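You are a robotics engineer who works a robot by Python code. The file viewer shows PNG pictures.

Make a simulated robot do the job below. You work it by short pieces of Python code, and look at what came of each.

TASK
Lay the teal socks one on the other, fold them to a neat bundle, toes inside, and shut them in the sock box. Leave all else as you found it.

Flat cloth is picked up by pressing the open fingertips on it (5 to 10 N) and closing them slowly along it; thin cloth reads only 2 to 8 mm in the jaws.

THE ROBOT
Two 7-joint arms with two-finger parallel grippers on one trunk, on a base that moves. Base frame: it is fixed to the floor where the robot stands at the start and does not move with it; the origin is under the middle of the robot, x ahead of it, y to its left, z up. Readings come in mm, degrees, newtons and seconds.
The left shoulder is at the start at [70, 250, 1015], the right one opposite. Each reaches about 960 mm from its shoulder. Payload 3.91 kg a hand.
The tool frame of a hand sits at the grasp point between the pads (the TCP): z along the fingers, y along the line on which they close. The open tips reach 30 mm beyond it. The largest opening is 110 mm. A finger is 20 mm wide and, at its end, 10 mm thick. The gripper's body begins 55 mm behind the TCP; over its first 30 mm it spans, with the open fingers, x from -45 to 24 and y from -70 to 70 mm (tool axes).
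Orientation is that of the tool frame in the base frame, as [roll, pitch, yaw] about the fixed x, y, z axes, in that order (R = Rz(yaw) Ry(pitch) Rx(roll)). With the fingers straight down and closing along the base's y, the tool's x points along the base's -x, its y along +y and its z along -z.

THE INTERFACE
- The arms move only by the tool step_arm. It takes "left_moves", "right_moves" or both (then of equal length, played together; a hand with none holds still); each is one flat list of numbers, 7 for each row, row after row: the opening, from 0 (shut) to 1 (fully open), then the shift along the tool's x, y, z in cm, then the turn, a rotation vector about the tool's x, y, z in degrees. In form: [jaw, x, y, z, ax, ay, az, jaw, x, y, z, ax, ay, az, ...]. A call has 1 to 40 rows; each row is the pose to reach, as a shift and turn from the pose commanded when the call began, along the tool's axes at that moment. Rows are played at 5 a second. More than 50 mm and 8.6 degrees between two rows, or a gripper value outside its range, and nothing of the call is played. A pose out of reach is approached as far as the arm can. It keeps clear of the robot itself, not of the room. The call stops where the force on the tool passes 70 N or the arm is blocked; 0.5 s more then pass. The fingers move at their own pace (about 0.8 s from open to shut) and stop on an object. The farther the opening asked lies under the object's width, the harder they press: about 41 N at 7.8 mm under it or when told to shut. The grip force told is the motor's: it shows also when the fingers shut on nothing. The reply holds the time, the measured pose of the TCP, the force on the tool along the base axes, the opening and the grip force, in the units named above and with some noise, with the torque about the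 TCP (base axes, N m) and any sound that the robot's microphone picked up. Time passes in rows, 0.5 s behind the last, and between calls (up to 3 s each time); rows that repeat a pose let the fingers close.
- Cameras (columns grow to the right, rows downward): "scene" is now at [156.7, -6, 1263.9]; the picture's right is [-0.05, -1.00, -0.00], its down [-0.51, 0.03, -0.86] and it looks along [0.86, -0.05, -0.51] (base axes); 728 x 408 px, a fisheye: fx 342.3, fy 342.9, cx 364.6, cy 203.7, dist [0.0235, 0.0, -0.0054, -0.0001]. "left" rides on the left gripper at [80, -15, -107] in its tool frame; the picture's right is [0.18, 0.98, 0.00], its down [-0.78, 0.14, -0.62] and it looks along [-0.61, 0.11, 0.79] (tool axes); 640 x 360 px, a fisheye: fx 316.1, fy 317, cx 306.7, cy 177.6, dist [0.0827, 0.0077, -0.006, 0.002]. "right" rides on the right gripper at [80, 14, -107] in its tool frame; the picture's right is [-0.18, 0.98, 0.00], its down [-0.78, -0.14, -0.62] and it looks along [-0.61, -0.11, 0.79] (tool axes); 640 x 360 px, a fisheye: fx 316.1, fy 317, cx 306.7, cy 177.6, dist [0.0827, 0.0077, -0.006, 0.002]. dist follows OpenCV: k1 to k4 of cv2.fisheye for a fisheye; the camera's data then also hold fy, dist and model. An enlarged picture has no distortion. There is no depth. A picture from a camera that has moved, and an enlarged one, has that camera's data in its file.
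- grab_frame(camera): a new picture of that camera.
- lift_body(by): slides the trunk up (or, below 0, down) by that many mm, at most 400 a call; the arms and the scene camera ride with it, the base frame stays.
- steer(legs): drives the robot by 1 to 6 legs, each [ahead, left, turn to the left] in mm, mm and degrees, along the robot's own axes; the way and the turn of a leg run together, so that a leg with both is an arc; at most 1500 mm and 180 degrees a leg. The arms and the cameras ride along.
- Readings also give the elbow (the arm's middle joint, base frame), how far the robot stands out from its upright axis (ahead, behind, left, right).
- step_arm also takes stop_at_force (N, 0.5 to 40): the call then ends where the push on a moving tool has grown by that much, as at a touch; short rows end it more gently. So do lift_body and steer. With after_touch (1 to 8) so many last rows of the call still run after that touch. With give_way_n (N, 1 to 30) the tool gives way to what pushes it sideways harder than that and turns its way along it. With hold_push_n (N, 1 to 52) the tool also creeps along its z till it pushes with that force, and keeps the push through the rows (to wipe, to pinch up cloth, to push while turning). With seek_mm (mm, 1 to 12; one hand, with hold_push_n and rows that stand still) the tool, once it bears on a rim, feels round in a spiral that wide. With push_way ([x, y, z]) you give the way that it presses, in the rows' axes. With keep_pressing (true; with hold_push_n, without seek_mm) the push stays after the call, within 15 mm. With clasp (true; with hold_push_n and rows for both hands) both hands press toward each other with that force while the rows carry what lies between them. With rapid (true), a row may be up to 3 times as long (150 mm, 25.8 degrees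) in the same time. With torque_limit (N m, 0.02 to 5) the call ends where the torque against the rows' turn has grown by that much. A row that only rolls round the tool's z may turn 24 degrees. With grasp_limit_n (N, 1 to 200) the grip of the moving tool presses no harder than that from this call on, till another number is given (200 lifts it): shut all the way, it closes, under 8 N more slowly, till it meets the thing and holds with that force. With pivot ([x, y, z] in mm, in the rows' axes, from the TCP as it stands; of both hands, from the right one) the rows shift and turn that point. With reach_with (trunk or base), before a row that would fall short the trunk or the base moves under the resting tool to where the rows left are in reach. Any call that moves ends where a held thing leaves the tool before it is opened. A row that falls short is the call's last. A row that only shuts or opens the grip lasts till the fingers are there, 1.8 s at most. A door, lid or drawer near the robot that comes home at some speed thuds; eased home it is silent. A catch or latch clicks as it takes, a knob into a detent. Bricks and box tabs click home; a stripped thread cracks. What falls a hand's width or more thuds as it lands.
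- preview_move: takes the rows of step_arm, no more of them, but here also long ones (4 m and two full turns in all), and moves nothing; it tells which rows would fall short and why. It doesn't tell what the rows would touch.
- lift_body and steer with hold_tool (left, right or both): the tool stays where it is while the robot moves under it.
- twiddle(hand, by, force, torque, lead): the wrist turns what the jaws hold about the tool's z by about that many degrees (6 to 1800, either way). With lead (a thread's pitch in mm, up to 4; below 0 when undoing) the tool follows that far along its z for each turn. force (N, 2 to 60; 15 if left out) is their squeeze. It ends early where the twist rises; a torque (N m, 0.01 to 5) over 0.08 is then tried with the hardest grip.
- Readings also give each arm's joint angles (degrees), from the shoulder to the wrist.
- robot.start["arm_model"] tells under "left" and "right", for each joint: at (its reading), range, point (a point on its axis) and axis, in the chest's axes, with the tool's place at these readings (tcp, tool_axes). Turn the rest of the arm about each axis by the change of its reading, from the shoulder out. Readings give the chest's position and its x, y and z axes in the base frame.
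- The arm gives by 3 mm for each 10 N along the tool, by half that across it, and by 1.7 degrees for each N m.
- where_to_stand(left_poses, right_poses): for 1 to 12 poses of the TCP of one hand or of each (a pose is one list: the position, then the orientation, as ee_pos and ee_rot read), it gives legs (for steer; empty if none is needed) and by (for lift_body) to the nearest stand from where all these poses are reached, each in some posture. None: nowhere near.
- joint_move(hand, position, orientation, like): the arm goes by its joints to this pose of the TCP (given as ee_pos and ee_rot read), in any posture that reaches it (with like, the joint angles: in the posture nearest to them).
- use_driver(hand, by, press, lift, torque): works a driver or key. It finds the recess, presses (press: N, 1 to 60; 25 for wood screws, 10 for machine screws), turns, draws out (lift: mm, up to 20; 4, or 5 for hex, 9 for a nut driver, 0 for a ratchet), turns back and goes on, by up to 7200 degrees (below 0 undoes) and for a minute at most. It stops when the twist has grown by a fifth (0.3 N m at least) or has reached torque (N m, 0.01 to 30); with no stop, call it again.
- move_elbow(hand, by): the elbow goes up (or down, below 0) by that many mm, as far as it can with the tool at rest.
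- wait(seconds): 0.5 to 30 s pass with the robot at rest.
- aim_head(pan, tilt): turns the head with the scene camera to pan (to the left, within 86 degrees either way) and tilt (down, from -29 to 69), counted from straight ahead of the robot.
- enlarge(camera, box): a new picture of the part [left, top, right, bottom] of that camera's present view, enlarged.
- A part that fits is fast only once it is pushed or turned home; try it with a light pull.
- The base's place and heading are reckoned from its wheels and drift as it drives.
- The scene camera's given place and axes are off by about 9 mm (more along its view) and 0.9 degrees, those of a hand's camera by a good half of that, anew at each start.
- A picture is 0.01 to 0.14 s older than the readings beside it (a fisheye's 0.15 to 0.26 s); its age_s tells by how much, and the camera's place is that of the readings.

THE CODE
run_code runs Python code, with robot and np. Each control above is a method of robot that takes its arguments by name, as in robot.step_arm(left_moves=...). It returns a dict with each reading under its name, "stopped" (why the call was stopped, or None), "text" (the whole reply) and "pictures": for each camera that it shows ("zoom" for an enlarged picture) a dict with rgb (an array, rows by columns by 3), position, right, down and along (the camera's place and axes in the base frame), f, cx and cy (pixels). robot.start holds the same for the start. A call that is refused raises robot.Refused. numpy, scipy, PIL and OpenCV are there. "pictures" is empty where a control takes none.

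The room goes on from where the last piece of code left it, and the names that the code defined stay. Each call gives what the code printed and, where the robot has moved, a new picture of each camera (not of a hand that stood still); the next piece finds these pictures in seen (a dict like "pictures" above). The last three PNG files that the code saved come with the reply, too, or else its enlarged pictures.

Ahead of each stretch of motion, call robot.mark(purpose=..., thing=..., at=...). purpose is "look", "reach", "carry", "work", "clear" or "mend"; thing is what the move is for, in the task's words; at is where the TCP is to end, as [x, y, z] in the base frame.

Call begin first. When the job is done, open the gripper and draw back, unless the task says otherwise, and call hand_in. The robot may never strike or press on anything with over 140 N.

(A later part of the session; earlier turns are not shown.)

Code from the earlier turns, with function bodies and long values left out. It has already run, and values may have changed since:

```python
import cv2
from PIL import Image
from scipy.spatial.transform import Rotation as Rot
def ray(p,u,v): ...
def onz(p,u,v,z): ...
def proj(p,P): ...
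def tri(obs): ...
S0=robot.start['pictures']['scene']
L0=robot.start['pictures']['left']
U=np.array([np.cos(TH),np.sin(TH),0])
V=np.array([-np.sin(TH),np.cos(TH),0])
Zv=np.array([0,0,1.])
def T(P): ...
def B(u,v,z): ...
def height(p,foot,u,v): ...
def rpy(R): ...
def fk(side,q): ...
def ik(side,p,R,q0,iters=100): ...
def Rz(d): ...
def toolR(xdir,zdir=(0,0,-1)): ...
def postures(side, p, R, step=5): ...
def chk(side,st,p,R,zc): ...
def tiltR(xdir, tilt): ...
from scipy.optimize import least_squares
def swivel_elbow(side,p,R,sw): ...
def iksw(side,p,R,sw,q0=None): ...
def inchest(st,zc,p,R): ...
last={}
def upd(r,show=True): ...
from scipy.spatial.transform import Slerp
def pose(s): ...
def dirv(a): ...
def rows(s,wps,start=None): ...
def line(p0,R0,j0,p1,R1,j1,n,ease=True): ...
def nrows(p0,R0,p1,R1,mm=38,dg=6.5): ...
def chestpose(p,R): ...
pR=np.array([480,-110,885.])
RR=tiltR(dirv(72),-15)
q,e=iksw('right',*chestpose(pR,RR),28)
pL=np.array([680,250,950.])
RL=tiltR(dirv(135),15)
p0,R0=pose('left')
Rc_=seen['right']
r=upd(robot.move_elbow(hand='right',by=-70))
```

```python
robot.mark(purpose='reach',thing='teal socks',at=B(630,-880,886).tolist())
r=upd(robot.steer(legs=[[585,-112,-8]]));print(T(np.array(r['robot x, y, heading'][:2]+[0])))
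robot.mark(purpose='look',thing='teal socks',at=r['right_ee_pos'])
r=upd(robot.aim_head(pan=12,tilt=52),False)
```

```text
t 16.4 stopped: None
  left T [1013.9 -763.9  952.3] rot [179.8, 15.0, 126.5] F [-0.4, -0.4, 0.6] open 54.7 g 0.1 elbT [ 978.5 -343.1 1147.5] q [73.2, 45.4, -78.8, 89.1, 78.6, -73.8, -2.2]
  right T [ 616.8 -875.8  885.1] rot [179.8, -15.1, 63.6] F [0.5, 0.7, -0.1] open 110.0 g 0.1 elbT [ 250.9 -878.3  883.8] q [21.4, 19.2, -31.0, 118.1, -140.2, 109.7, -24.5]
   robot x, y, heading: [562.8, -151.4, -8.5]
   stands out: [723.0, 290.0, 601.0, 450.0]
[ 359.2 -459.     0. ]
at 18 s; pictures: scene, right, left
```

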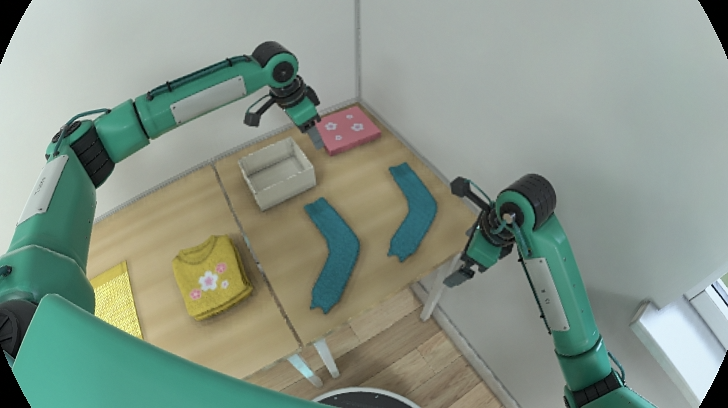

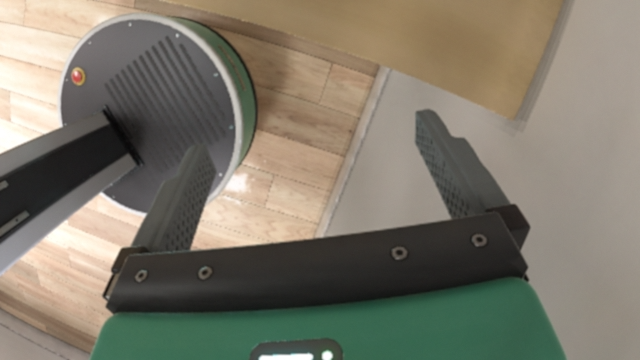

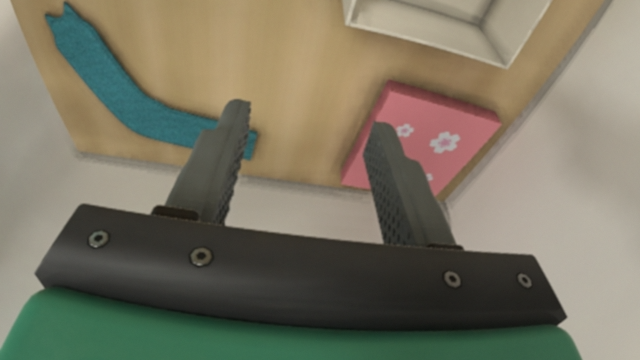

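```python
S2=seen['scene'];L2=seen['left'];R2=seen['right']
ZS=robot.enlarge(camera='scene',box=[285,150,455,320])['pictures']['zoom']
ZBx=robot.enlarge(camera='scene',box=[230,85,400,225])['pictures']['zoom']
ZL=robot.enlarge(camera='left',box=[320,0,560,220])['pictures']['zoom']
```

```text
at 18 s; pictures: 022_zoom.png, 023_zoom.png, 024_zoom.png
```

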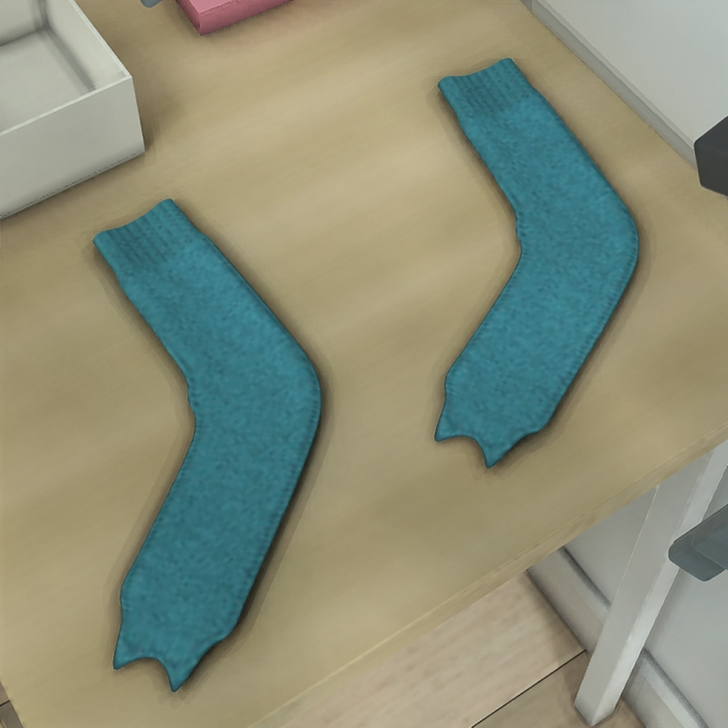

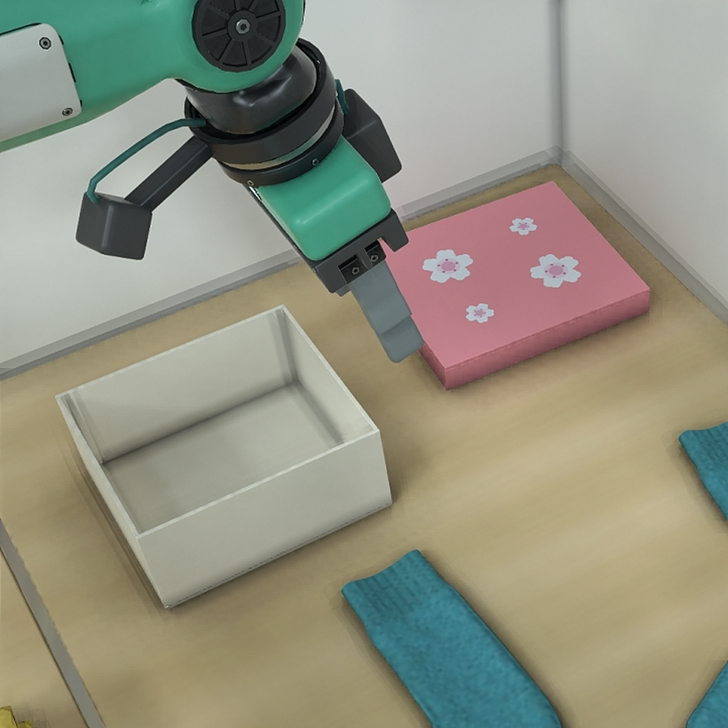

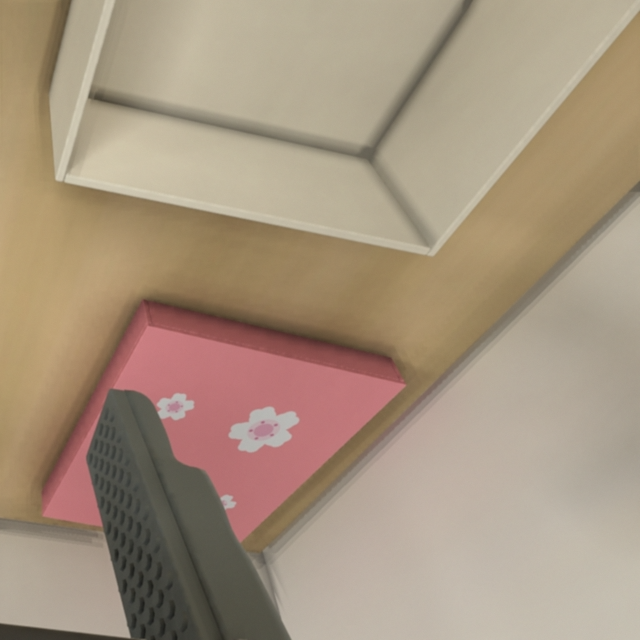

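```python
prs=dict(boxNR=[(ZBx,380,430),(ZL,55,181)],boxFR=[(ZBx,283,305),(ZL,434,256)],boxNRbot=[(ZBx,392,503),(ZL,49,92)],
 lidNL=[(ZBx,446,368),(ZL,150,324)],lidNR=[(ZBx,649,289),(ZL,42,516)],lidNLb=[(ZBx,448,389),(ZL,143,300)],
 toeB1=[(ZS,436,440),(L2,66,3)],toeB2=[(ZS,489,467),(L2,47,15)],cuffB1=[(ZS,439,82),(L2,256,132)],cuffB2=[(ZS,511,59),(L2,251,159)])
for n,o in prs.items():
    X,e=tri(o);print(n,T(X),np.round(e,1))
def topview(p,z,ur,vr,sc=2,fn=None,marks=(),grid=50):
    us=np.arange(ur[1],ur[0],-1/sc);vs=np.arange(vr[1],vr[0],-1/sc)
    UU,VV=np.meshgrid(us,vs,indexing='ij');P=UU[...,None]*U+VV[...,None]*V+z*Zv
    uv=proj(p,P).astype(np.float32)
    im=cv2.remap(np.ascontiguousarray(p['rgb']),uv[...,0],uv[...,1],cv2.INTER_CUBIC)
    raw=im.copy();ov=im.copy()
    if grid:
      for u in range(int(np.ceil(ur[0]/grid))*grid,int(ur[1]),grid):
        y=int((ur[1]-u)*sc);cv2.line(ov,(0,y),(im.shape[1],y),(0,0,0),1);cv2.putText(im,str(u),(2,y-2),0,0.4,(200,0,0),1)
      for v in range(int(np.ceil(vr[0]/grid))*grid,int(vr[1]),grid):
        x=int((vr[1]-v)*sc);cv2.line(ov,(x,0),(x,im.shape[0]),(0,0,0),1);cv2.putText(im,str(v),(x+2,12),0,0.4,(200,0,0),1)
    im=cv2.addWeighted(im,0.7,ov,0.3,0)
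    for m in marks: cv2.circle(im,(int((vr[1]-m[1])*sc),int((ur[1]-m[0])*sc)),3,(255,0,0),-1)
    if fn:Image.fromarray(im).save(fn)
    return raw
_=topview(ZS,760,(640,1040),(-1070,-520),2,'top1.png')
_=topview(L2,760,(640,1300),(-1100,-650),1.5,'top2.png')
```

```text
boxNR [1032.6 -759.3  824.2] [3.4 3.4]
boxFR [1169.9 -759.2  826. ] [3.7 3.7]
boxNRbot [1031.8 -758.   755.8] [3.8 3.8]
lidNL [1108.6 -845.9  768.9] [5. 5.]
lidNR [ 1097.9 -1016.9   768.2] [4.7 4.7]
lidNLb [1106.3 -844.4  751.3] [4.8 4.8]
toeB1 [ 756.7 -795.4  750.7] [2.2 2.2]
toeB2 [ 726.3 -809.3  751.4] [2.6 2.6]
cuffB1 [ 970.9 -951.   757.4] [6.7 6.7]
cuffB2 [  965.5 -1009.9   752.1] [5.7 5.7]
at 18 s; pictures: top1.png, top2.png
```

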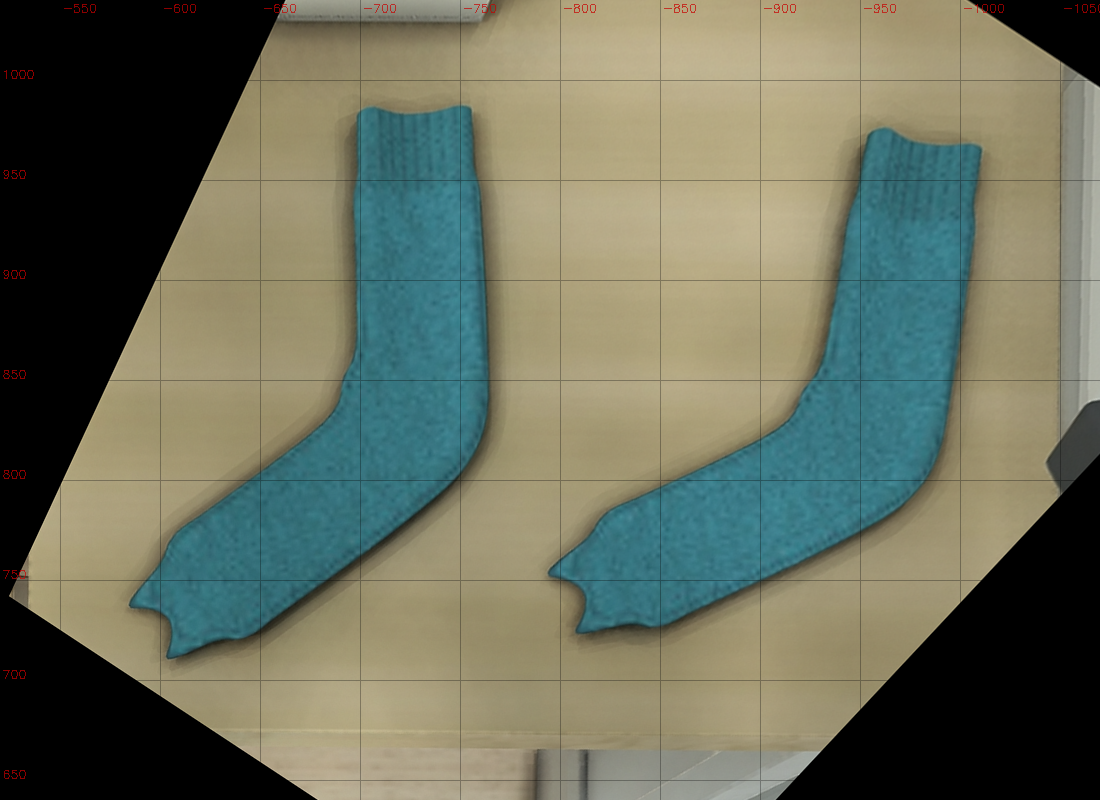

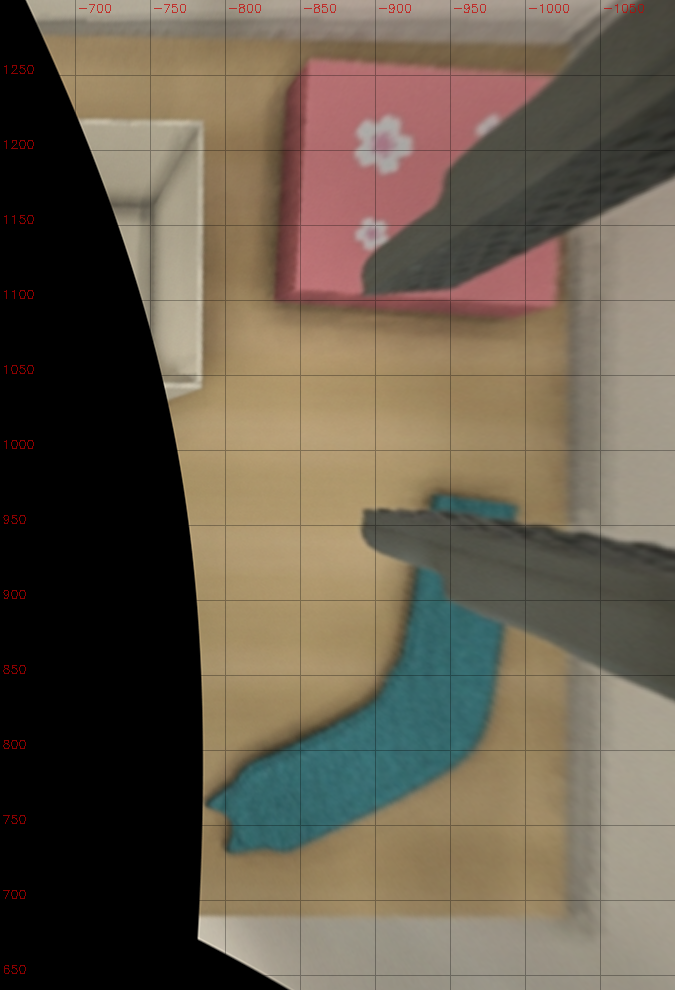

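```python
from scipy.spatial import cKDTree
def tealmask(rgb):
    a=rgb.astype(float);return (a[...,2]>a[...,0]*1.25+5)&(a[...,1]>a[...,0]*1.2+5)&(a[...,2]>a[...,1]*0.9)
def contours(p,z,ur=(640,1040),vr=(-1070,-520),sc=2):
    raw=topview(p,z,ur,vr,sc);m=cv2.morphologyEx(tealmask(raw).astype(np.uint8),cv2.MORPH_OPEN,np.ones((3,3),np.uint8))
    cs,_=cv2.findContours(m,cv2.RETR_EXTERNAL,cv2.CHAIN_APPROX_NONE)
    cs=sorted([c for c in cs if cv2.contourArea(c)>300*sc*sc],key=lambda c:c[:,0,0].mean())
    return [np.c_[ur[1]-c[:,0,1]/sc,vr[1]-c[:,0,0]/sc] for c in cs]
cA,cB=contours(ZS,755)
def rot2(a): a=np.radians(a);return np.array([[np.cos(a),-np.sin(a)],[np.sin(a),np.cos(a)]])
def icp(src,dst,x0=None):
    tr=cKDTree(dst);c=src.mean(0)
    f=lambda x:tr.query((src-c)@rot2(x[2]).T+c+x[:2])[0]
    s=least_squares(f,np.r_[dst.mean(0)-c,0] if x0 is None else x0,loss='soft_l1',diff_step=None,x_scale=[1,1,0.5]);return s.x,c,np.sqrt(np.mean(s.fun**2))
xBA,cBA,e=icp(cB,cA);print(xBA,cBA,e)
BA=lambda p:(np.asarray(p)[:2]-cBA)@rot2(xBA[2]).T+cBA+xBA[:2]
print(BA([935,-976]),BA([755,-842]))
# where the scene camera sees the fingertips vs. the readings
def tips(s,op=None):
    p,R=pose(s);op=last[s+'_opening'] if op is None else op
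    return [p+R@np.array([0,sg*(op/2+5),30]) for sg in(-1,1)]
print([proj(ZBx,t) for t in tips('left')],[proj(ZS,t) for t in tips('right')])
print([proj(L2,t) for t in tips('left')],[proj(R2,t) for t in tips('right')])
```

```text
[  6.6 230.7  11.1] [ 840.4 -926.3] 0.3953810897403834
[ 949.4 -726.3] [ 747.  -629.3]
[array([419. , 359.5]), array([365. , 294.5])] [array([693.5, 564.5]), array([781.4, 367.3])]
[array([244.9, 127. ]), array([370.8, 146.7])] [array([199.1, 153.7]), array([425.1, 118.6])]
at 18 s; pictures: none, as the robot has not moved
```

```python
def HR(ang,tilt): return tiltR(dirv(ang+36.9),tilt)   # x_tool angle in table axes
def tcp(tipuvz,R): return B(*tipuvz)-30*R[:,2]
def tipT(s): p,R=pose(s);return T(p+30*R[:,2])
gC=np.array([933.5,-975]);gT=np.array([756.6,-846.4])
RC=HR(80.7,15);RT=HR(21.6,-15)
pl,Rl=pose('left');pr,Rr=pose('right')
tl=tcp((*gC,810),RC);tr_=tcp((*gT,810),RT)
n=10
lm=rows('left',line(pl,Rl,0.5,tl,RC,0.4,n));rm=rows('right',line(pr,Rr,1,tr_,RT,0.4,n))
print(robot.preview_move(left_moves=lm,right_moves=rm)['text'])
robot.mark(purpose='reach',thing='teal sock on the right (cuff and toe)',at=tl.tolist())
r=upd(robot.step_arm(left_moves=lm,right_moves=rm));print(tipT('left'),tipT('right'))
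```

```text
every row is in reach
t 20.1 stopped: None
  left T [ 936.8 -969.4  836.1] rot [-180.0, 15.1, 117.7] F [-0.5, 0.6, -0.7] open 43.4 g 0.0 elbT [ 886.4 -554.7 1093.2] q [69.2, 11.1, -81.1, 50.1, 75.4, -65.7, -16.2]
  right T [ 747.8 -849.9  839.4] rot [179.8, -15.0, 58.5] F [-0.5, 0.3, 0.4] open 43.9 g 0.1 elbT [ 346.6 -913.6  923.8] q [37.1, 13.8, -51.5, 96.6, -138.9, 93.4, -11.2]
   left joints allow a turn about the tool's z of: [150.0, -190.0]
   right joints allow a turn about the tool's z of: [200.0, -180.0]
   robot x, y, heading: [562.7, -151.4, -8.5]
   stands out: [821.0, 290.0, 387.0, 408.0]
[ 935.6 -977.1  807.1] [ 755.  -847.2  810.4]
at 20 s; pictures: scene, right, left
```

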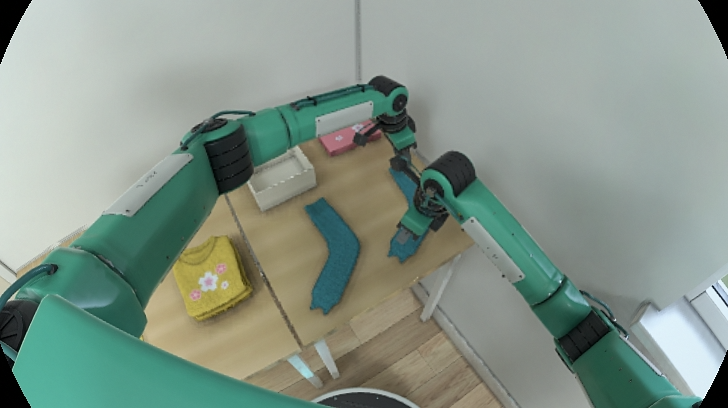

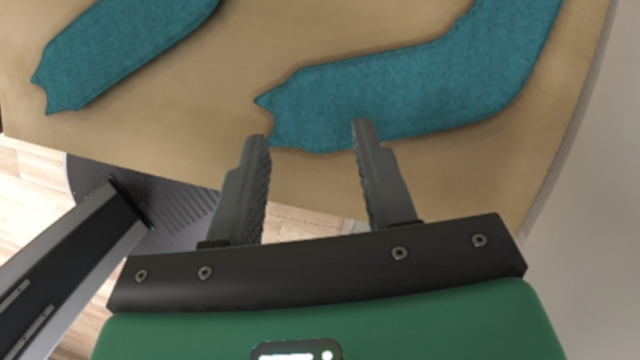

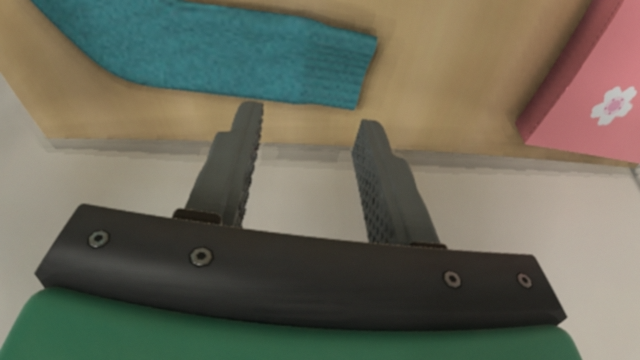

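```python
L3=seen['left'];R3=seen['right']
print(T(tri([(R3,254,101),(ZS,436,440)])[0]),T(tri([(R3,31,81),(ZS,114,668)])[0]),T(tri([(R3,46,114),(ZS,173,691)])[0]),T(tri([(L3,377,38),(ZS,439,82)])[0]),T(tri([(L3,356,109),(ZS,511,59)])[0]))
dC=np.array([np.cos(np.radians(-9.3)),np.sin(np.radians(-9.3))]);dT=np.array([np.cos(np.radians(111.6)),np.sin(np.radians(111.6))])
mk=[gC+27*dC,gC-27*dC,gT+27*dT,gT-27*dT]
_=topview(L3,755,(760,1040),(-1070,-850),3,'top1.png',mk)
_=topview(R3,755,(660,900),(-1020,-560),2,'top2.png',mk)
```

```text
[ 756.  -803.4  745.8] [ 741.6 -588.6  736. ] [ 713.7 -608.5  738.3] [ 970.  -949.3  765.1] [  968.  -1011.7   752.3]
at 20 s; pictures: top1.png, top2.png
```

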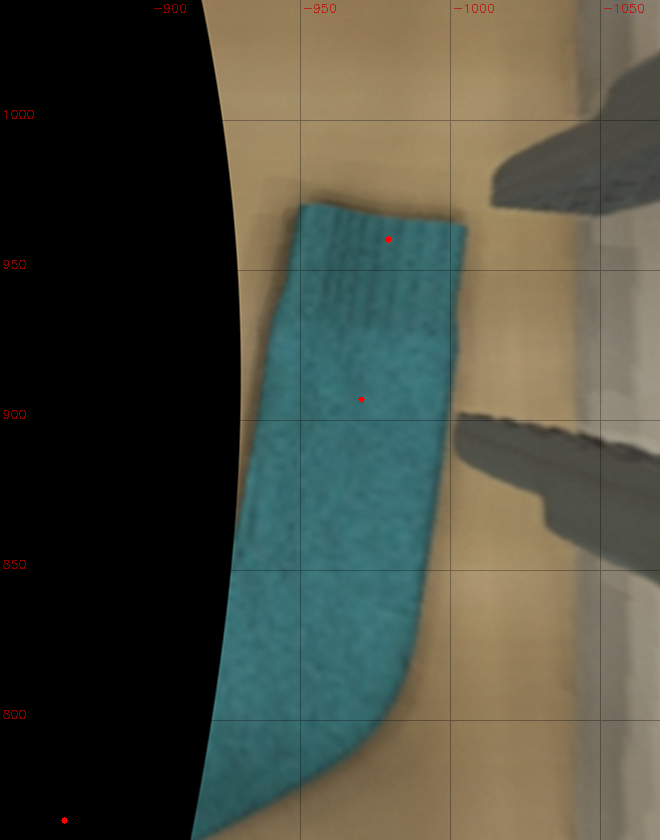

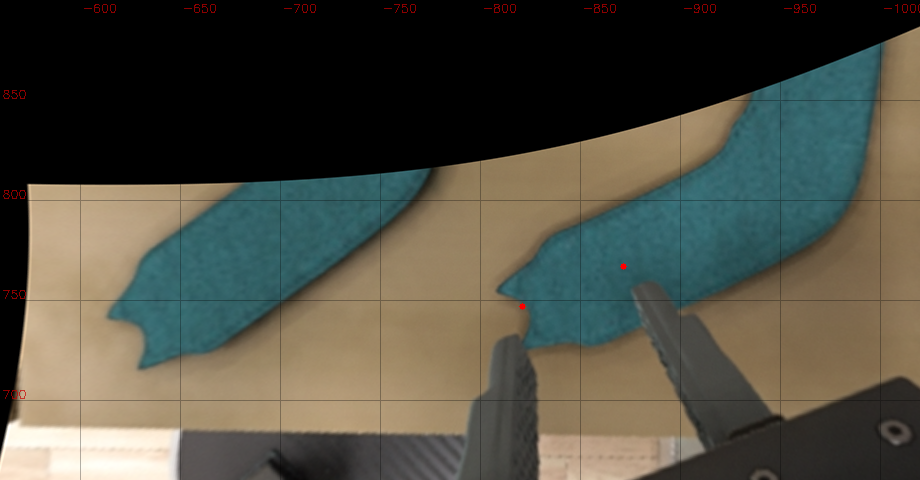

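```python
last3=dict(last)
ZL3=robot.enlarge(camera='left',box=[220,0,420,200])['pictures']['zoom']
ZR3=robot.enlarge(camera='right',box=[210,30,410,230])['pictures']['zoom']
ZS3=robot.enlarge(camera='scene',box=[340,120,480,270])['pictures']['zoom']
```

```text
at 20 s; pictures: 028_zoom.png, 029_zoom.png, 030_zoom.png
```

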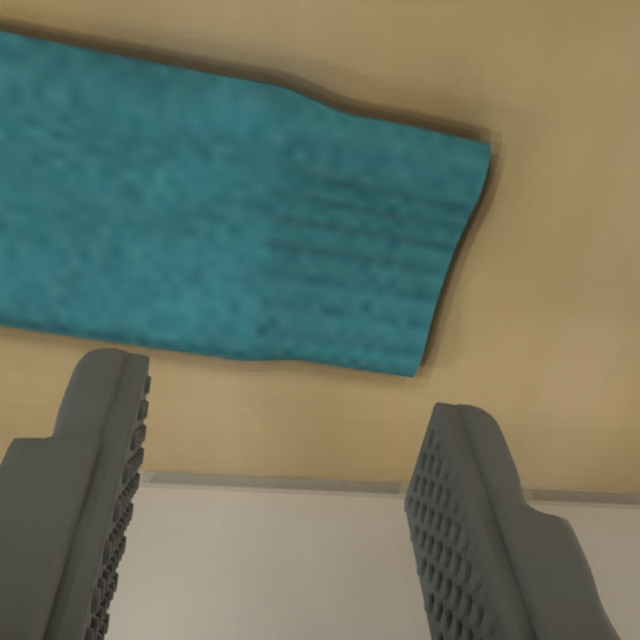

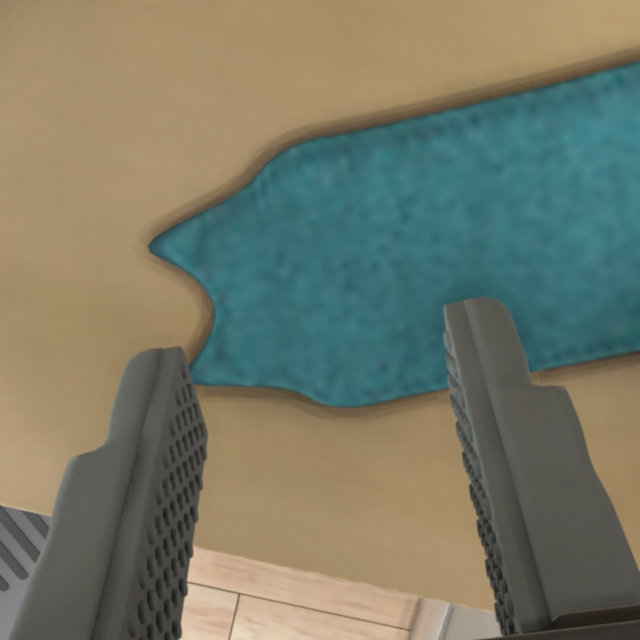

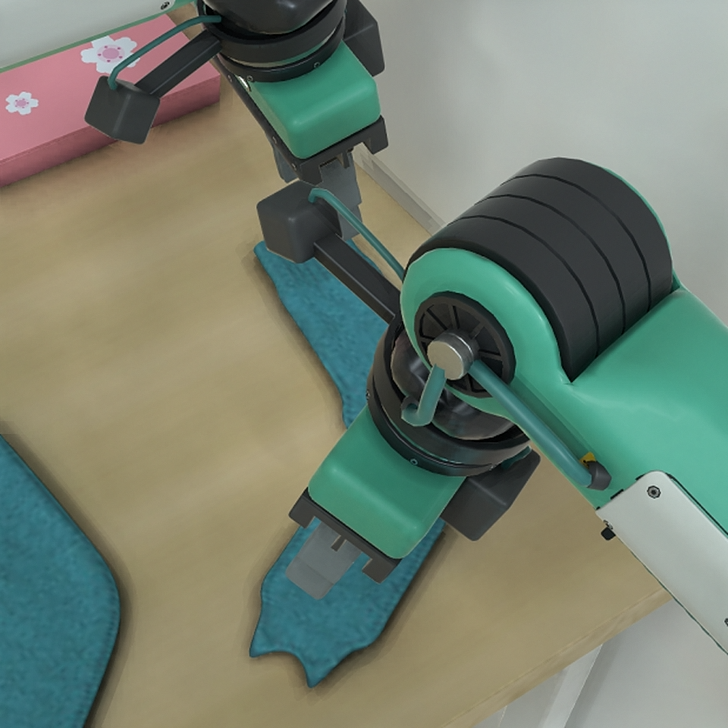

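```python
def campose(p): return np.array(p['position'],float),np.column_stack([p['right'],p['down'],p['along']])
def corr(p,c):
    o,R=campose(p);R2_=R@Rot.from_rotvec(np.radians(c[3:6])).as_matrix();q=dict(p)
    q['position']=o+R@c[:3];q['right'],q['down'],q['along']=R2_.T;return q
def incam(p,st,s):
    # picture re-expressed in the tool frame
    pp=np.array(st[s+'_ee_pos']);R=Rot.from_euler('xyz',st[s+'_ee_rot'],degrees=True).as_matrix();q=dict(p)
    q['position']=R.T@(np.array(p['position'])-pp)
    for k in('right','down','along'):q[k]=R.T@np.array(p[k])
    return q
for nm,p in(('ZL3',ZL3),('L3',L3),('ZR3',ZR3),('R3',R3)):
    q=incam(p,last3,'left' if 'L' in nm else 'right');print(nm,q['position'],np.round(q['along']*100,1))
OBS=[('s',ZBx,'boxNR',380,430),('l',ZL,'boxNR',55,181),('s',ZBx,'boxFR',283,305),('l',ZL,'boxFR',434,256),('s',ZBx,'boxNRb',392,503),('l',ZL,'boxNRb',49,92),
 ('s',ZBx,'lidNL',446,368),('l',ZL,'lidNL',150,324),('s',ZBx,'lidNR',649,289),('l',ZL,'lidNR',42,516),
 ('s',ZBx,'fl1',448,265),('l',ZL,'fl1',264,429),('s',ZBx,'fl2',480,313),('l',ZL,'fl2',174,407),('l',L3,'fl1x',613,105),('s',ZBx,'fl1x',555,270),('l',L3,'lidNR',523,142),
 ('s',ZS,'toeB1',436,440),('l',L2,'toeB1',66,3),('r',ZR3,'toeB1',149,246),('s',ZS,'toeB2',489,467),('l',L2,'toeB2',47,15),
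 ('s',ZS,'cuffB1',439,82),('l',L2,'cuffB1',256,132),('l',ZL3,'cuffB1',490,146),('s',ZS,'cuffB2',512,60),('l',L2,'cuffB2',251,159),('l',ZL3,'cuffB2',414,376),
 ('s',ZS,'toeA1',114,668),('r',R3,'toeA1',31,81),('s',ZS,'toeA2',173,691),('r',R3,'toeA2',46,114)]
TL,TR=incam(L3,last3,'left'),incam(R3,last3,'right');TZL,TZR=incam(ZL3,last3,'left'),incam(ZR3,last3,'right')
names=sorted({o[2] for o in OBS})
def fit(OBS,extra=None):
    names=sorted({o[2] for o in OBS})
    X0=np.array([tri([(o[1],o[3],o[4]) for o in OBS if o[2]==n])[0] for n in names])
    def res(x):
        C=dict(s=x[:6],l=x[6:12],r=x[12:18]);g=x[18:24];X=x[24:].reshape(-1,3);o=[]
        o+=list(C['s']/[5,5,8,.5,.5,.5])+list(C['l']/[3,3,6,.35,.35,.35])+list(C['r']/[3,3,6,.35,.35,.35])
        o+=[(g[0]-7)/2,(g[1]-30)/0.7]
        for c,p,n,u,v in OBS:
            o+=list((proj(corr(p,C[c]),X[names.index(n)])-[u,v])/p['f']/0.003)
        for c,p,op,uvs in(('l',TZL,43.4,[(148,357),(436,404)]),('r',TZR,43.9,[(180,348),(444,305)])):
            for sg,uv in zip((-1,1),uvs): o+=list((proj(corr(p,C[c]),[g[0],sg*(op/2+0.5),g[1]])-uv)/p['f']/0.004)
        for c,p,uvs in(('l',TL,[(98,239),(201,257),(452,279),(524,280)]),('r',TR,[(141,275),(205,272),(400,253),(479,240)])):
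            for y,uv in zip((-g[4],-g[5],g[5],g[4]),uvs): o+=list((proj(corr(p,C[c]),[g[2],y,g[3]])-uv)/p['f']/0.004)
        if extra:o+=extra(C,dict(zip(names,X)))
        return np.array(o)
    s=least_squares(res,np.r_[np.zeros(18),7,30,24,-60,50,28,X0.ravel()],loss='soft_l1',f_scale=2)
    return dict(s=s.x[:6],l=s.x[6:12],r=s.x[12:18]),s.x[18:24],dict(zip(names,s.x[24:].reshape(-1,3))),s
CAL,g,LM,s=fit(OBS);print({k:v.round(2).tolist() for k,v in CAL.items()},g,s.cost);print(s.fun)
for n in LM:print(n,T(LM[n]))
```

```text
ZL3 [  78.8  -14.3 -109.7] [-60.8  10.6  78.7]
L3 [  78.8  -14.3 -109.7] [-60.8  10.6  78.7]
ZR3 [  78.5   14.6 -108.3] [-60.5 -11.1  78.8]
R3 [  78.5   14.6 -108.3] [-60.5 -11.1  78.8]
{'s': [1.16, -0.46, 8.0, -0.46, 0.28, 0.09], 'l': [-1.08, -1.01, 12.76, -0.31, 0.05, 0.24], 'r': [-2.68, -3.77, -7.5, -0.1, 0.28, -0.14]} [  9.1  29.7  23.  -64.5  46.1  25.3] 17.655446995501016
[ 0.2 -0.1  1.  -0.9  0.6  0.2 -0.4 -0.3  2.1 -0.9  0.1  0.7 -0.9 -1.3 -1.3 -0.3  0.8 -0.4  1.  -0.5  0.  -0.1  0.  -0.   0.1 -0.2 -0.  -0.1 -0.1
  0.1 -0.   0.  -0.2  0.4  0.   0.1  0.1  0.1 -0.  -0.2 -0.   0.4  0.1  0.1 -0.   0.1  0.   0.  -0.   0.  -0.   0.   0.1  0.1 -0.1 -0.7 -1.3 -1.1
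  0.9 -0.3  0.4 -0.3 -0.  -0.2 -0.1  0.7  1.5  2.2 -0.5 -0.5  0.4 -0.1  0.7  1.8 -0.4 -0.7 -0.3 -0.2  0.1  0.1 -0.  -0.   0.   0.   1.   0.  -1.
 -0.5  0.8 -0.2 -1.   0.6  0.4 -0.3  0.  -0.4 -0.1  0.4 -0.2  0.6 -0.2  0.4 -0.3  0.4 -0.3 -0.5  0.3 -0.5]
boxFR [1175.7 -770.4  809.8]
boxNR [1033.8 -768.8  811. ]
boxNRb [1033.9 -768.   739.4]
cuffB1 [ 971.6 -962.   744.6]
cuffB2 [  965.4 -1022.1   740.3]
fl1 [1203.  -912.2  758.1]
fl1x [1153.1 -977.2  759.7]
fl2 [1143.4 -904.8  759.2]
lidNL [1109.5 -855.4  756.1]
lidNR [ 1096.2 -1024.7   758.8]
toeA1 [ 741.1 -588.6  738.6]
toeA2 [ 713.1 -608.   740.3]
toeB1 [ 756.2 -802.9  740.4]
toeB2 [ 725.3 -818.3  739.1]
at 20 s; pictures: none, as the robot has not moved
```

```python
for q in(TL,TZL):q['position']=np.array([80,-15,-107.])
for q in(TR,TZR):q['position']=np.array([80,14,-107.])
OBS+=[('s',S0,'shirt1',209,259),('l',L0,'shirt1',371,166),('s',S0,'shirt2',118,322),('l',L0,'shirt2',553,31)]
CAL,g,LM,s=fit(OBS);print({k:v.round(2).tolist() for k,v in CAL.items()},g,s.cost)
for n in LM:print(n,T(LM[n]))
CS=lambda p:corr(p,CAL['s']);CL=lambda p:corr(p,CAL['l']);CR=lambda p:corr(p,CAL['r'])
a=topview(CL(L3),743,(660,1040),(-1070,-550),1.4,'a.png',mk);b=topview(CR(R3),743,(660,1040),(-1070,-550),1.4,'b.png',mk);c=topview(CS(ZS),743,(660,1040),(-1070,-550),1.4,'c.png',mk)
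```

```text
{'s': [1.99, -1.09, 4.88, -0.44, 0.22, 0.06], 'l': [-0.45, 0.34, 11.44, -0.33, 0.08, 0.23], 'r': [-1.9, -3.21, -7.72, -0.1, 0.21, -0.12]} [ 10.5  29.8  24.2 -63.7  46.1  25.3] 16.075422186701907
boxFR [1176.5 -770.1  811.6]
boxNR [1034.7 -768.8  812.3]
boxNRb [1034.8 -768.   740.5]
cuffB1 [ 972.5 -962.   746.1]
cuffB2 [  966.2 -1022.4   741.6]
fl1 [1204.2 -912.1  759.7]
fl1x [1153.3 -976.5  762. ]
fl2 [1144.5 -904.9  760.6]
lidNL [1110.5 -855.4  757.4]
lidNR [ 1097.2 -1024.6   760.6]
shirt1 [ 837.7 -200.8  738.6]
shirt2 [751.7  62.  742.9]
toeA1 [ 740.9 -588.4  738.6]
toeA2 [ 712.8 -607.9  740.3]
toeB1 [ 756.  -803.5  741. ]
toeB2 [ 725.2 -818.7  740. ]
at 20 s; pictures: a.png, b.png, c.png
```

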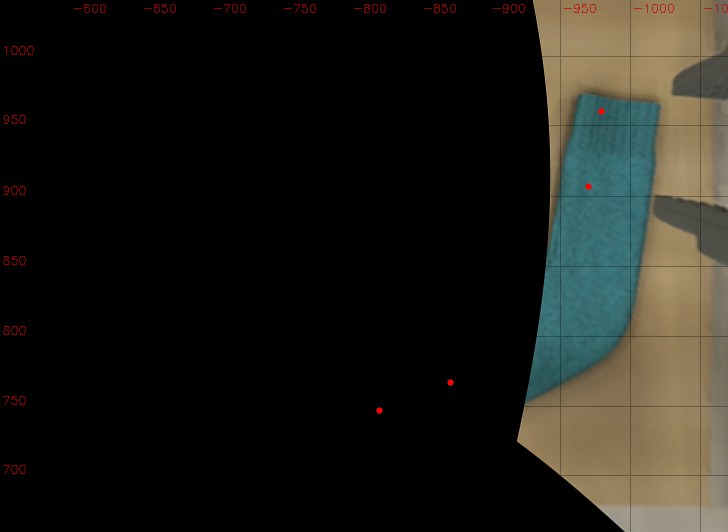

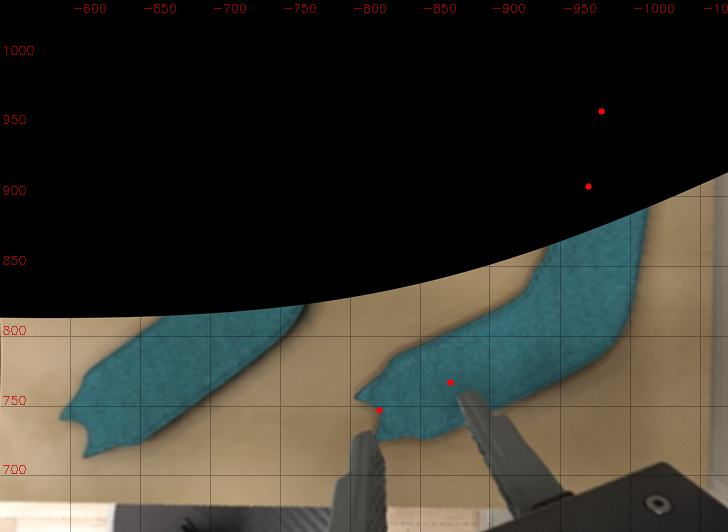

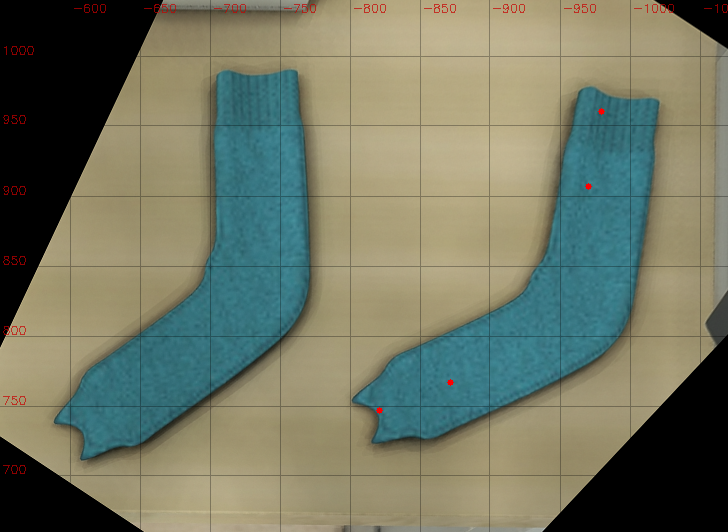

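```python
cA,cB=contours(CS(ZS),743);xBA,cBA,e=icp(cB,cA);print(xBA,cBA,e)
gC=np.array([932.,-989]);gT=np.array([759.5,-854.5])
cmd={'left':(tl,RC),'right':(tr_,RT)}
def go(L=None,R=None,show=True,**kw):
    a={}
    for s,w in(('left',L),('right',R)):
        if w is not None:a[s+'_moves']=rows(s,w,cmd[s])
    r=upd(robot.step_arm(**a,**kw),show)
    special=r['stopped'] is not None or any(k in kw for k in('hold_push_n','give_way_n'))
    for s,w in(('left',L),('right',R)):
        if w is not None:
            cmd[s]=pose(s) if special else (np.asarray(w[-1][0]),w[-1][1])
            if show:print('  tip',s,tipT(s),'dev',T(pose(s)[0]-w[-1][0]))
    return r
tl=tcp((*gC,754),RC);tr_=tcp((*gT,754),RT)
robot.mark(purpose='reach',thing='teal sock on the right (cuff and toe)',at=tl.tolist())
r=go(line(*cmd['left'],.4,tl,RC,.4,4),line(*cmd['right'],.4,tr_,RT,.4,4))
r=go([(tl,RC,.4)]*6,[(tr_,RT,.4)]*6,hold_push_n=7)
```

```text
[  7.6 232.1  11. ] [ 838.4 -932.4] 0.34143615899905405
t 21.5 stopped: None
  left T [ 932.  -983.1  781. ] rot [-180.0, 15.1, 117.7] F [-0.2, -0.4, -0.1] open 43.4 g 0.0 elbT [ 851.  -586.3 1070.3] q [65.7, 4.6, -80.3, 37.6, 75.0, -61.1, -22.5]
  right T [ 749.7 -859.7  783.4] rot [179.8, -15.0, 58.5] F [1.4, -0.2, 0.2] open 43.9 g 0.2 elbT [ 338.5 -904.4  913.8] q [34.6, 13.7, -52.5, 90.4, -140.9, 86.6, -14.9]
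   left joints allow a turn about the tool's z of: [150.0, -200.0]
   right joints allow a turn about the tool's z of: [200.0, -180.0]
   robot x, y, heading: [562.7, -151.4, -8.5]
   stands out: [827.0, 290.0, 341.0, 410.0]
  tip left [ 930.8 -990.8  752. ] dev [-1.3 -1.8 -2. ]
  tip right [ 756.9 -857.   754.4] dev [-2.6 -2.4  0.4]
t 22.8 stopped: None
  left T [ 932.4 -985.2  774.3] rot [179.9, 15.1, 117.5] F [0.0, 0.4, 4.9] open 43.4 g 0.0 elbT [ 843.8 -593.1 1065.8] q [65.3, 2.8, -79.9, 33.9, 75.1, -60.3, -24.5]
  right T [ 752.7 -858.2  773.3] rot [179.7, -15.0, 58.5] F [-1.6, -0.7, 6.5] open 43.9 g 0.1 elbT [ 338.3 -901.9  913. ] q [34.4, 13.2, -53.1, 88.6, -141.4, 85.1, -15.3]
   left joints allow a turn about the tool's z of: [140.0, -200.0]
   right joints allow a turn about the tool's z of: [200.0, -180.0]
   robot x, y, heading: [562.7, -151.4, -8.5]
   stands out: [829.0, 290.0, 328.0, 407.0]
  tip left [ 931.2 -992.9  745.3] dev [-0.8 -3.9 -8.7]
  tip right [ 760.  -855.4  744.3] dev [ 0.4 -0.8 -9.7]
at 23 s; pictures: scene, right, left
```

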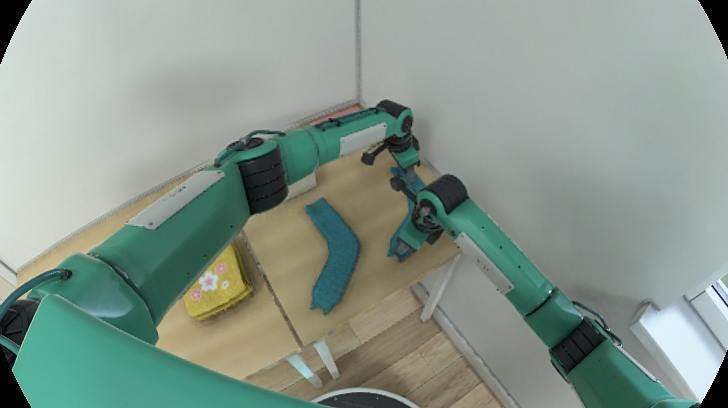

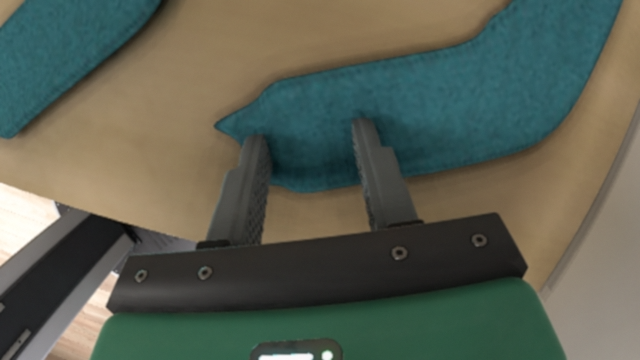

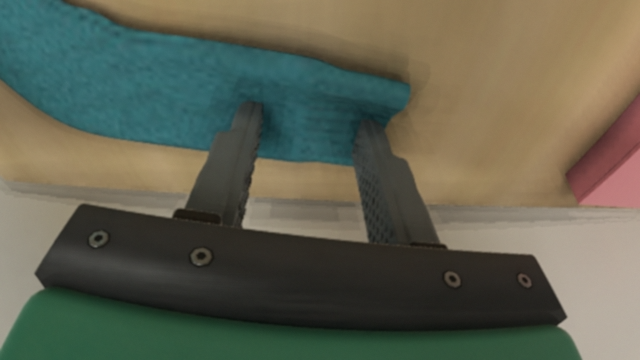

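```python
def d3(d): return d[0]*U+d[1]*V
def pinch(s,j0,dirn,shift,n=8,j1=0):
    p,R=cmd[s];w=[(p+d3(dirn)*shift*i/n,R,j0+(j1-j0)*i/n) for i in range(1,n+1)];return w+[w[-1]]
robot.mark(purpose='reach',thing='teal sock on the right (cuff and toe)',at=(cmd['left'][0]-19*d3(dC)).tolist())
r=go(pinch('left',.4,-dC,19),pinch('right',.4,-dT,19),hold_push_n=7)
```

```text
t 25.0 stopped: None
  left T [ 914.9 -982.7  773.6] rot [179.5, 15.2, 117.6] F [1.9, 1.3, 7.6] open 3.1 g 40.9 elbT [ 850.5 -579.3 1062.3] q [64.6, 4.6, -80.8, 40.1, 72.9, -60.5, -19.3]
  right T [ 762.2 -875.9  773.5] rot [179.9, -15.2, 58.5] F [-1.0, 1.2, 6.3] open 2.7 g 41.0 elbT [ 347.3 -907.4  917.2] q [35.9, 13.1, -52.5, 85.8, -139.9, 84.2, -17.4]
   left joints allow a turn about the tool's z of: [150.0, -200.0]
   right joints allow a turn about the tool's z of: [210.0, -170.0]
   robot x, y, heading: [562.7, -151.4, -8.5]
   stands out: [814.0, 290.0, 342.0, 408.0]
  tip left [ 913.9 -990.5  744.7] dev [ 1.3 -0.6 -0.7]
  tip right [ 769.5 -873.   744.5] dev [ 2.5 -0.1  0.2]
at 25 s; pictures: scene, right, left
```

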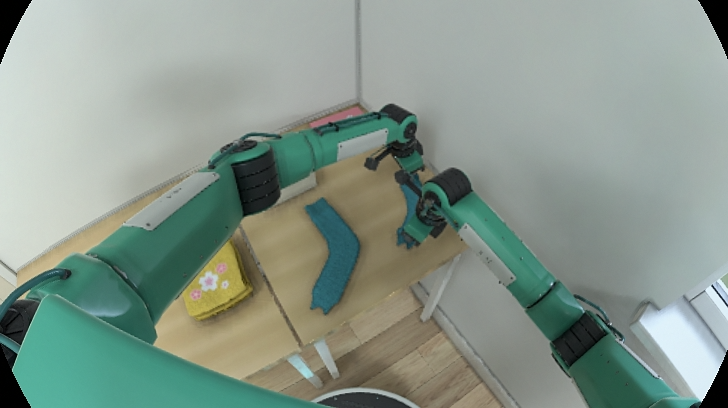

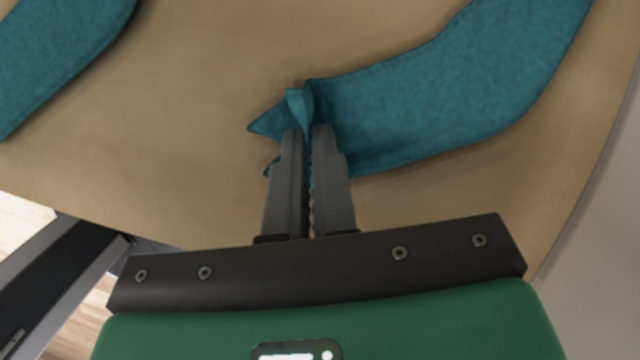

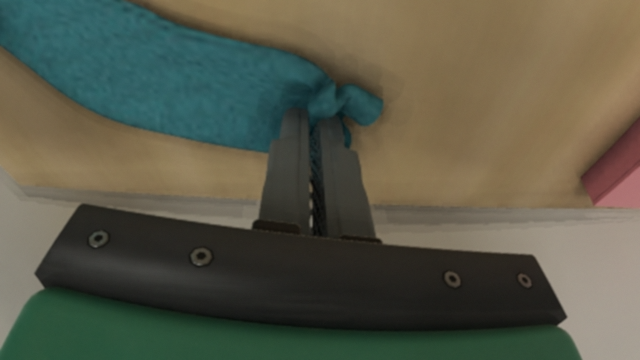

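```python
from scipy.interpolate import PchipInterpolator,CubicSpline
tC=tipT('left');tT=tipT('right')
fC=BA(tC);fT=BA(tT);print(fC,fT)
ax=(fT-fC)/np.linalg.norm(fT-fC);nH=np.array([-ax[1],ax[0]]);print(nH)
RC2=HR(80.7+11,15);RT2=HR(21.6+11,-15)
def spline(keys,n,ease=0.5):
    # keys: list of (tip uvz, R, jaw); smooth path through them, rows evenly spread by length
    P=np.array([k[0] for k in keys],float);Rs=Rot.from_matrix([k[1] for k in keys]);J=[k[2] for k in keys]
    d=np.r_[0,np.cumsum([max(np.linalg.norm(P[i+1]-P[i]),(Rs[i].inv()*Rs[i+1]).magnitude()*330,1e-3) for i in range(len(P)-1)])];d/=d[-1]
    f=PchipInterpolator(d,P);sl=Slerp(d,Rs);o=[]
    for i in range(1,n+1):
        t=i/n;t=min(1,(1-ease)*t+ease*(3*t*t-2*t**3));R=sl(t).as_matrix();o.append((tcp(f(t),R),R,float(np.interp(t,d,J))))
    return o
def carry(t0,f,R0,R1):
    n0=nH@rot2(-11).T
    Rm=Slerp([0,1],Rot.from_matrix([R0,R1]))(0.15).as_matrix()
    return spline([(t0,R0,0),((*(t0[:2]+[0,12]),795),R0,0),((*(t0[:2]+[0,60]),842),Rm,0),((*(f+62*nH),845),R1,0)],14)
Lw=carry(tC,fC,cmd['left'][1],RC2);Rw=carry(tT,fT,cmd['right'][1],RT2)
print([round(float(np.linalg.norm(a[0]+30*a[1][:,2]-b[0]-30*b[1][:,2]))) for a,b in zip(Lw,Rw)])
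print(robot.preview_move(left_moves=rows('left',Lw,cmd['left']),right_moves=rows('right',Rw,cmd['right']))['text'])
robot.mark(purpose='carry',thing='teal sock onto the other',at=Lw[-1][0].tolist())
r=go(Lw,Rw)
```

```text
[ 931.3 -742.9] [ 767.1 -655.2]
[-0.5 -0.9]
[186, 186, 185, 184, 183, 181, 180, 178, 178, 179, 181, 183, 185, 186]
every row is in reach
t 28.8 stopped: None
  left T [ 901.6 -789.3  871. ] rot [-179.7, 14.9, 128.4] F [1.0, -0.1, -1.1] open 2.7 g 41.5 elbT [ 960.7 -375.6 1092.2] q [64.2, 39.1, -80.2, 97.2, 65.7, -71.2, 14.8]
  right T [ 729.8 -713.4  868.9] rot [-179.5, -14.6, 69.5] F [0.7, 0.5, -0.1] open 2.7 g 40.9 elbT [ 378.5 -908.6  935.1] q [40.6, 9.8, -65.3, 106.8, -135.5, 96.7, -1.4]
   left joints allow a turn about the tool's z of: [190.0, -210.0]
   right joints allow a turn about the tool's z of: [200.0, -190.0]
   robot x, y, heading: [562.7, -151.4, -8.5]
   stands out: [662.0, 290.0, 565.0, 372.0]
  tip left [ 901.7 -797.   842. ] dev [-0.2  0.6 -3. ]
  tip right [ 736.  -709.1  839.9] dev [-1.5  0.7 -5.1]
at 29 s; pictures: scene, right, left
```

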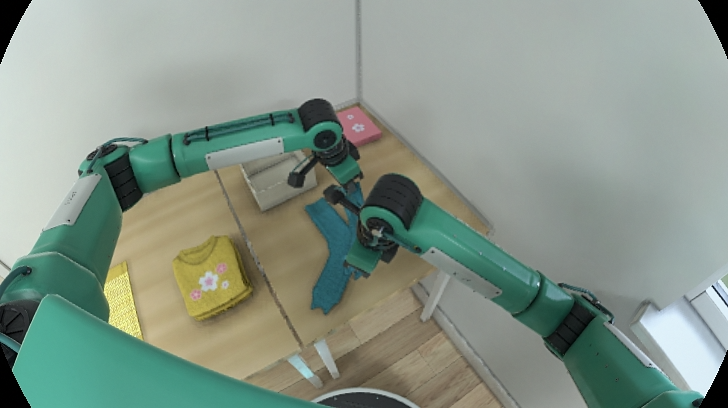

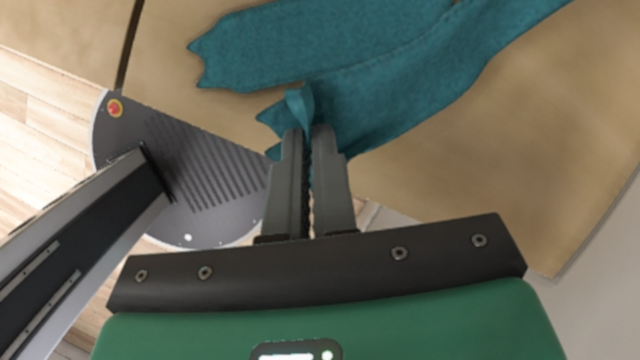

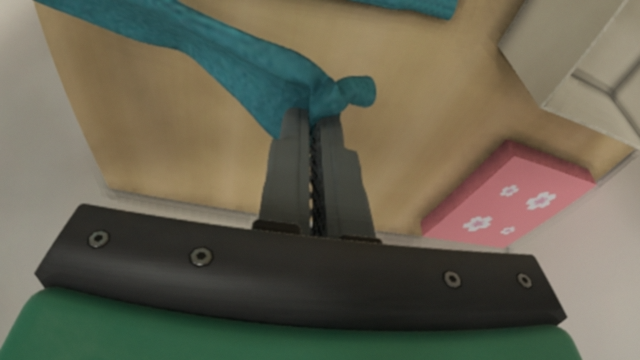

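```python
L4=seen['left'];R4=seen['right'];S4=seen['scene']
Z4=robot.enlarge(camera='scene',box=[290,170,420,320])['pictures']['zoom']
Z4l=robot.enlarge(camera='left',box=[30,0,330,160])['pictures']['zoom']
Z4r=robot.enlarge(camera='right',box=[280,0,600,180])['pictures']['zoom']
X,e=tri([(CL(L4),185,52),(CR(R4),486,64)]);print(T(X),e)
```

```text
[ 823.  -804.2  782.1] [0.8522726091781151, 0.8522726091780699]
at 29 s; pictures: 039_zoom.png, 040_zoom.png, 041_zoom.png
```

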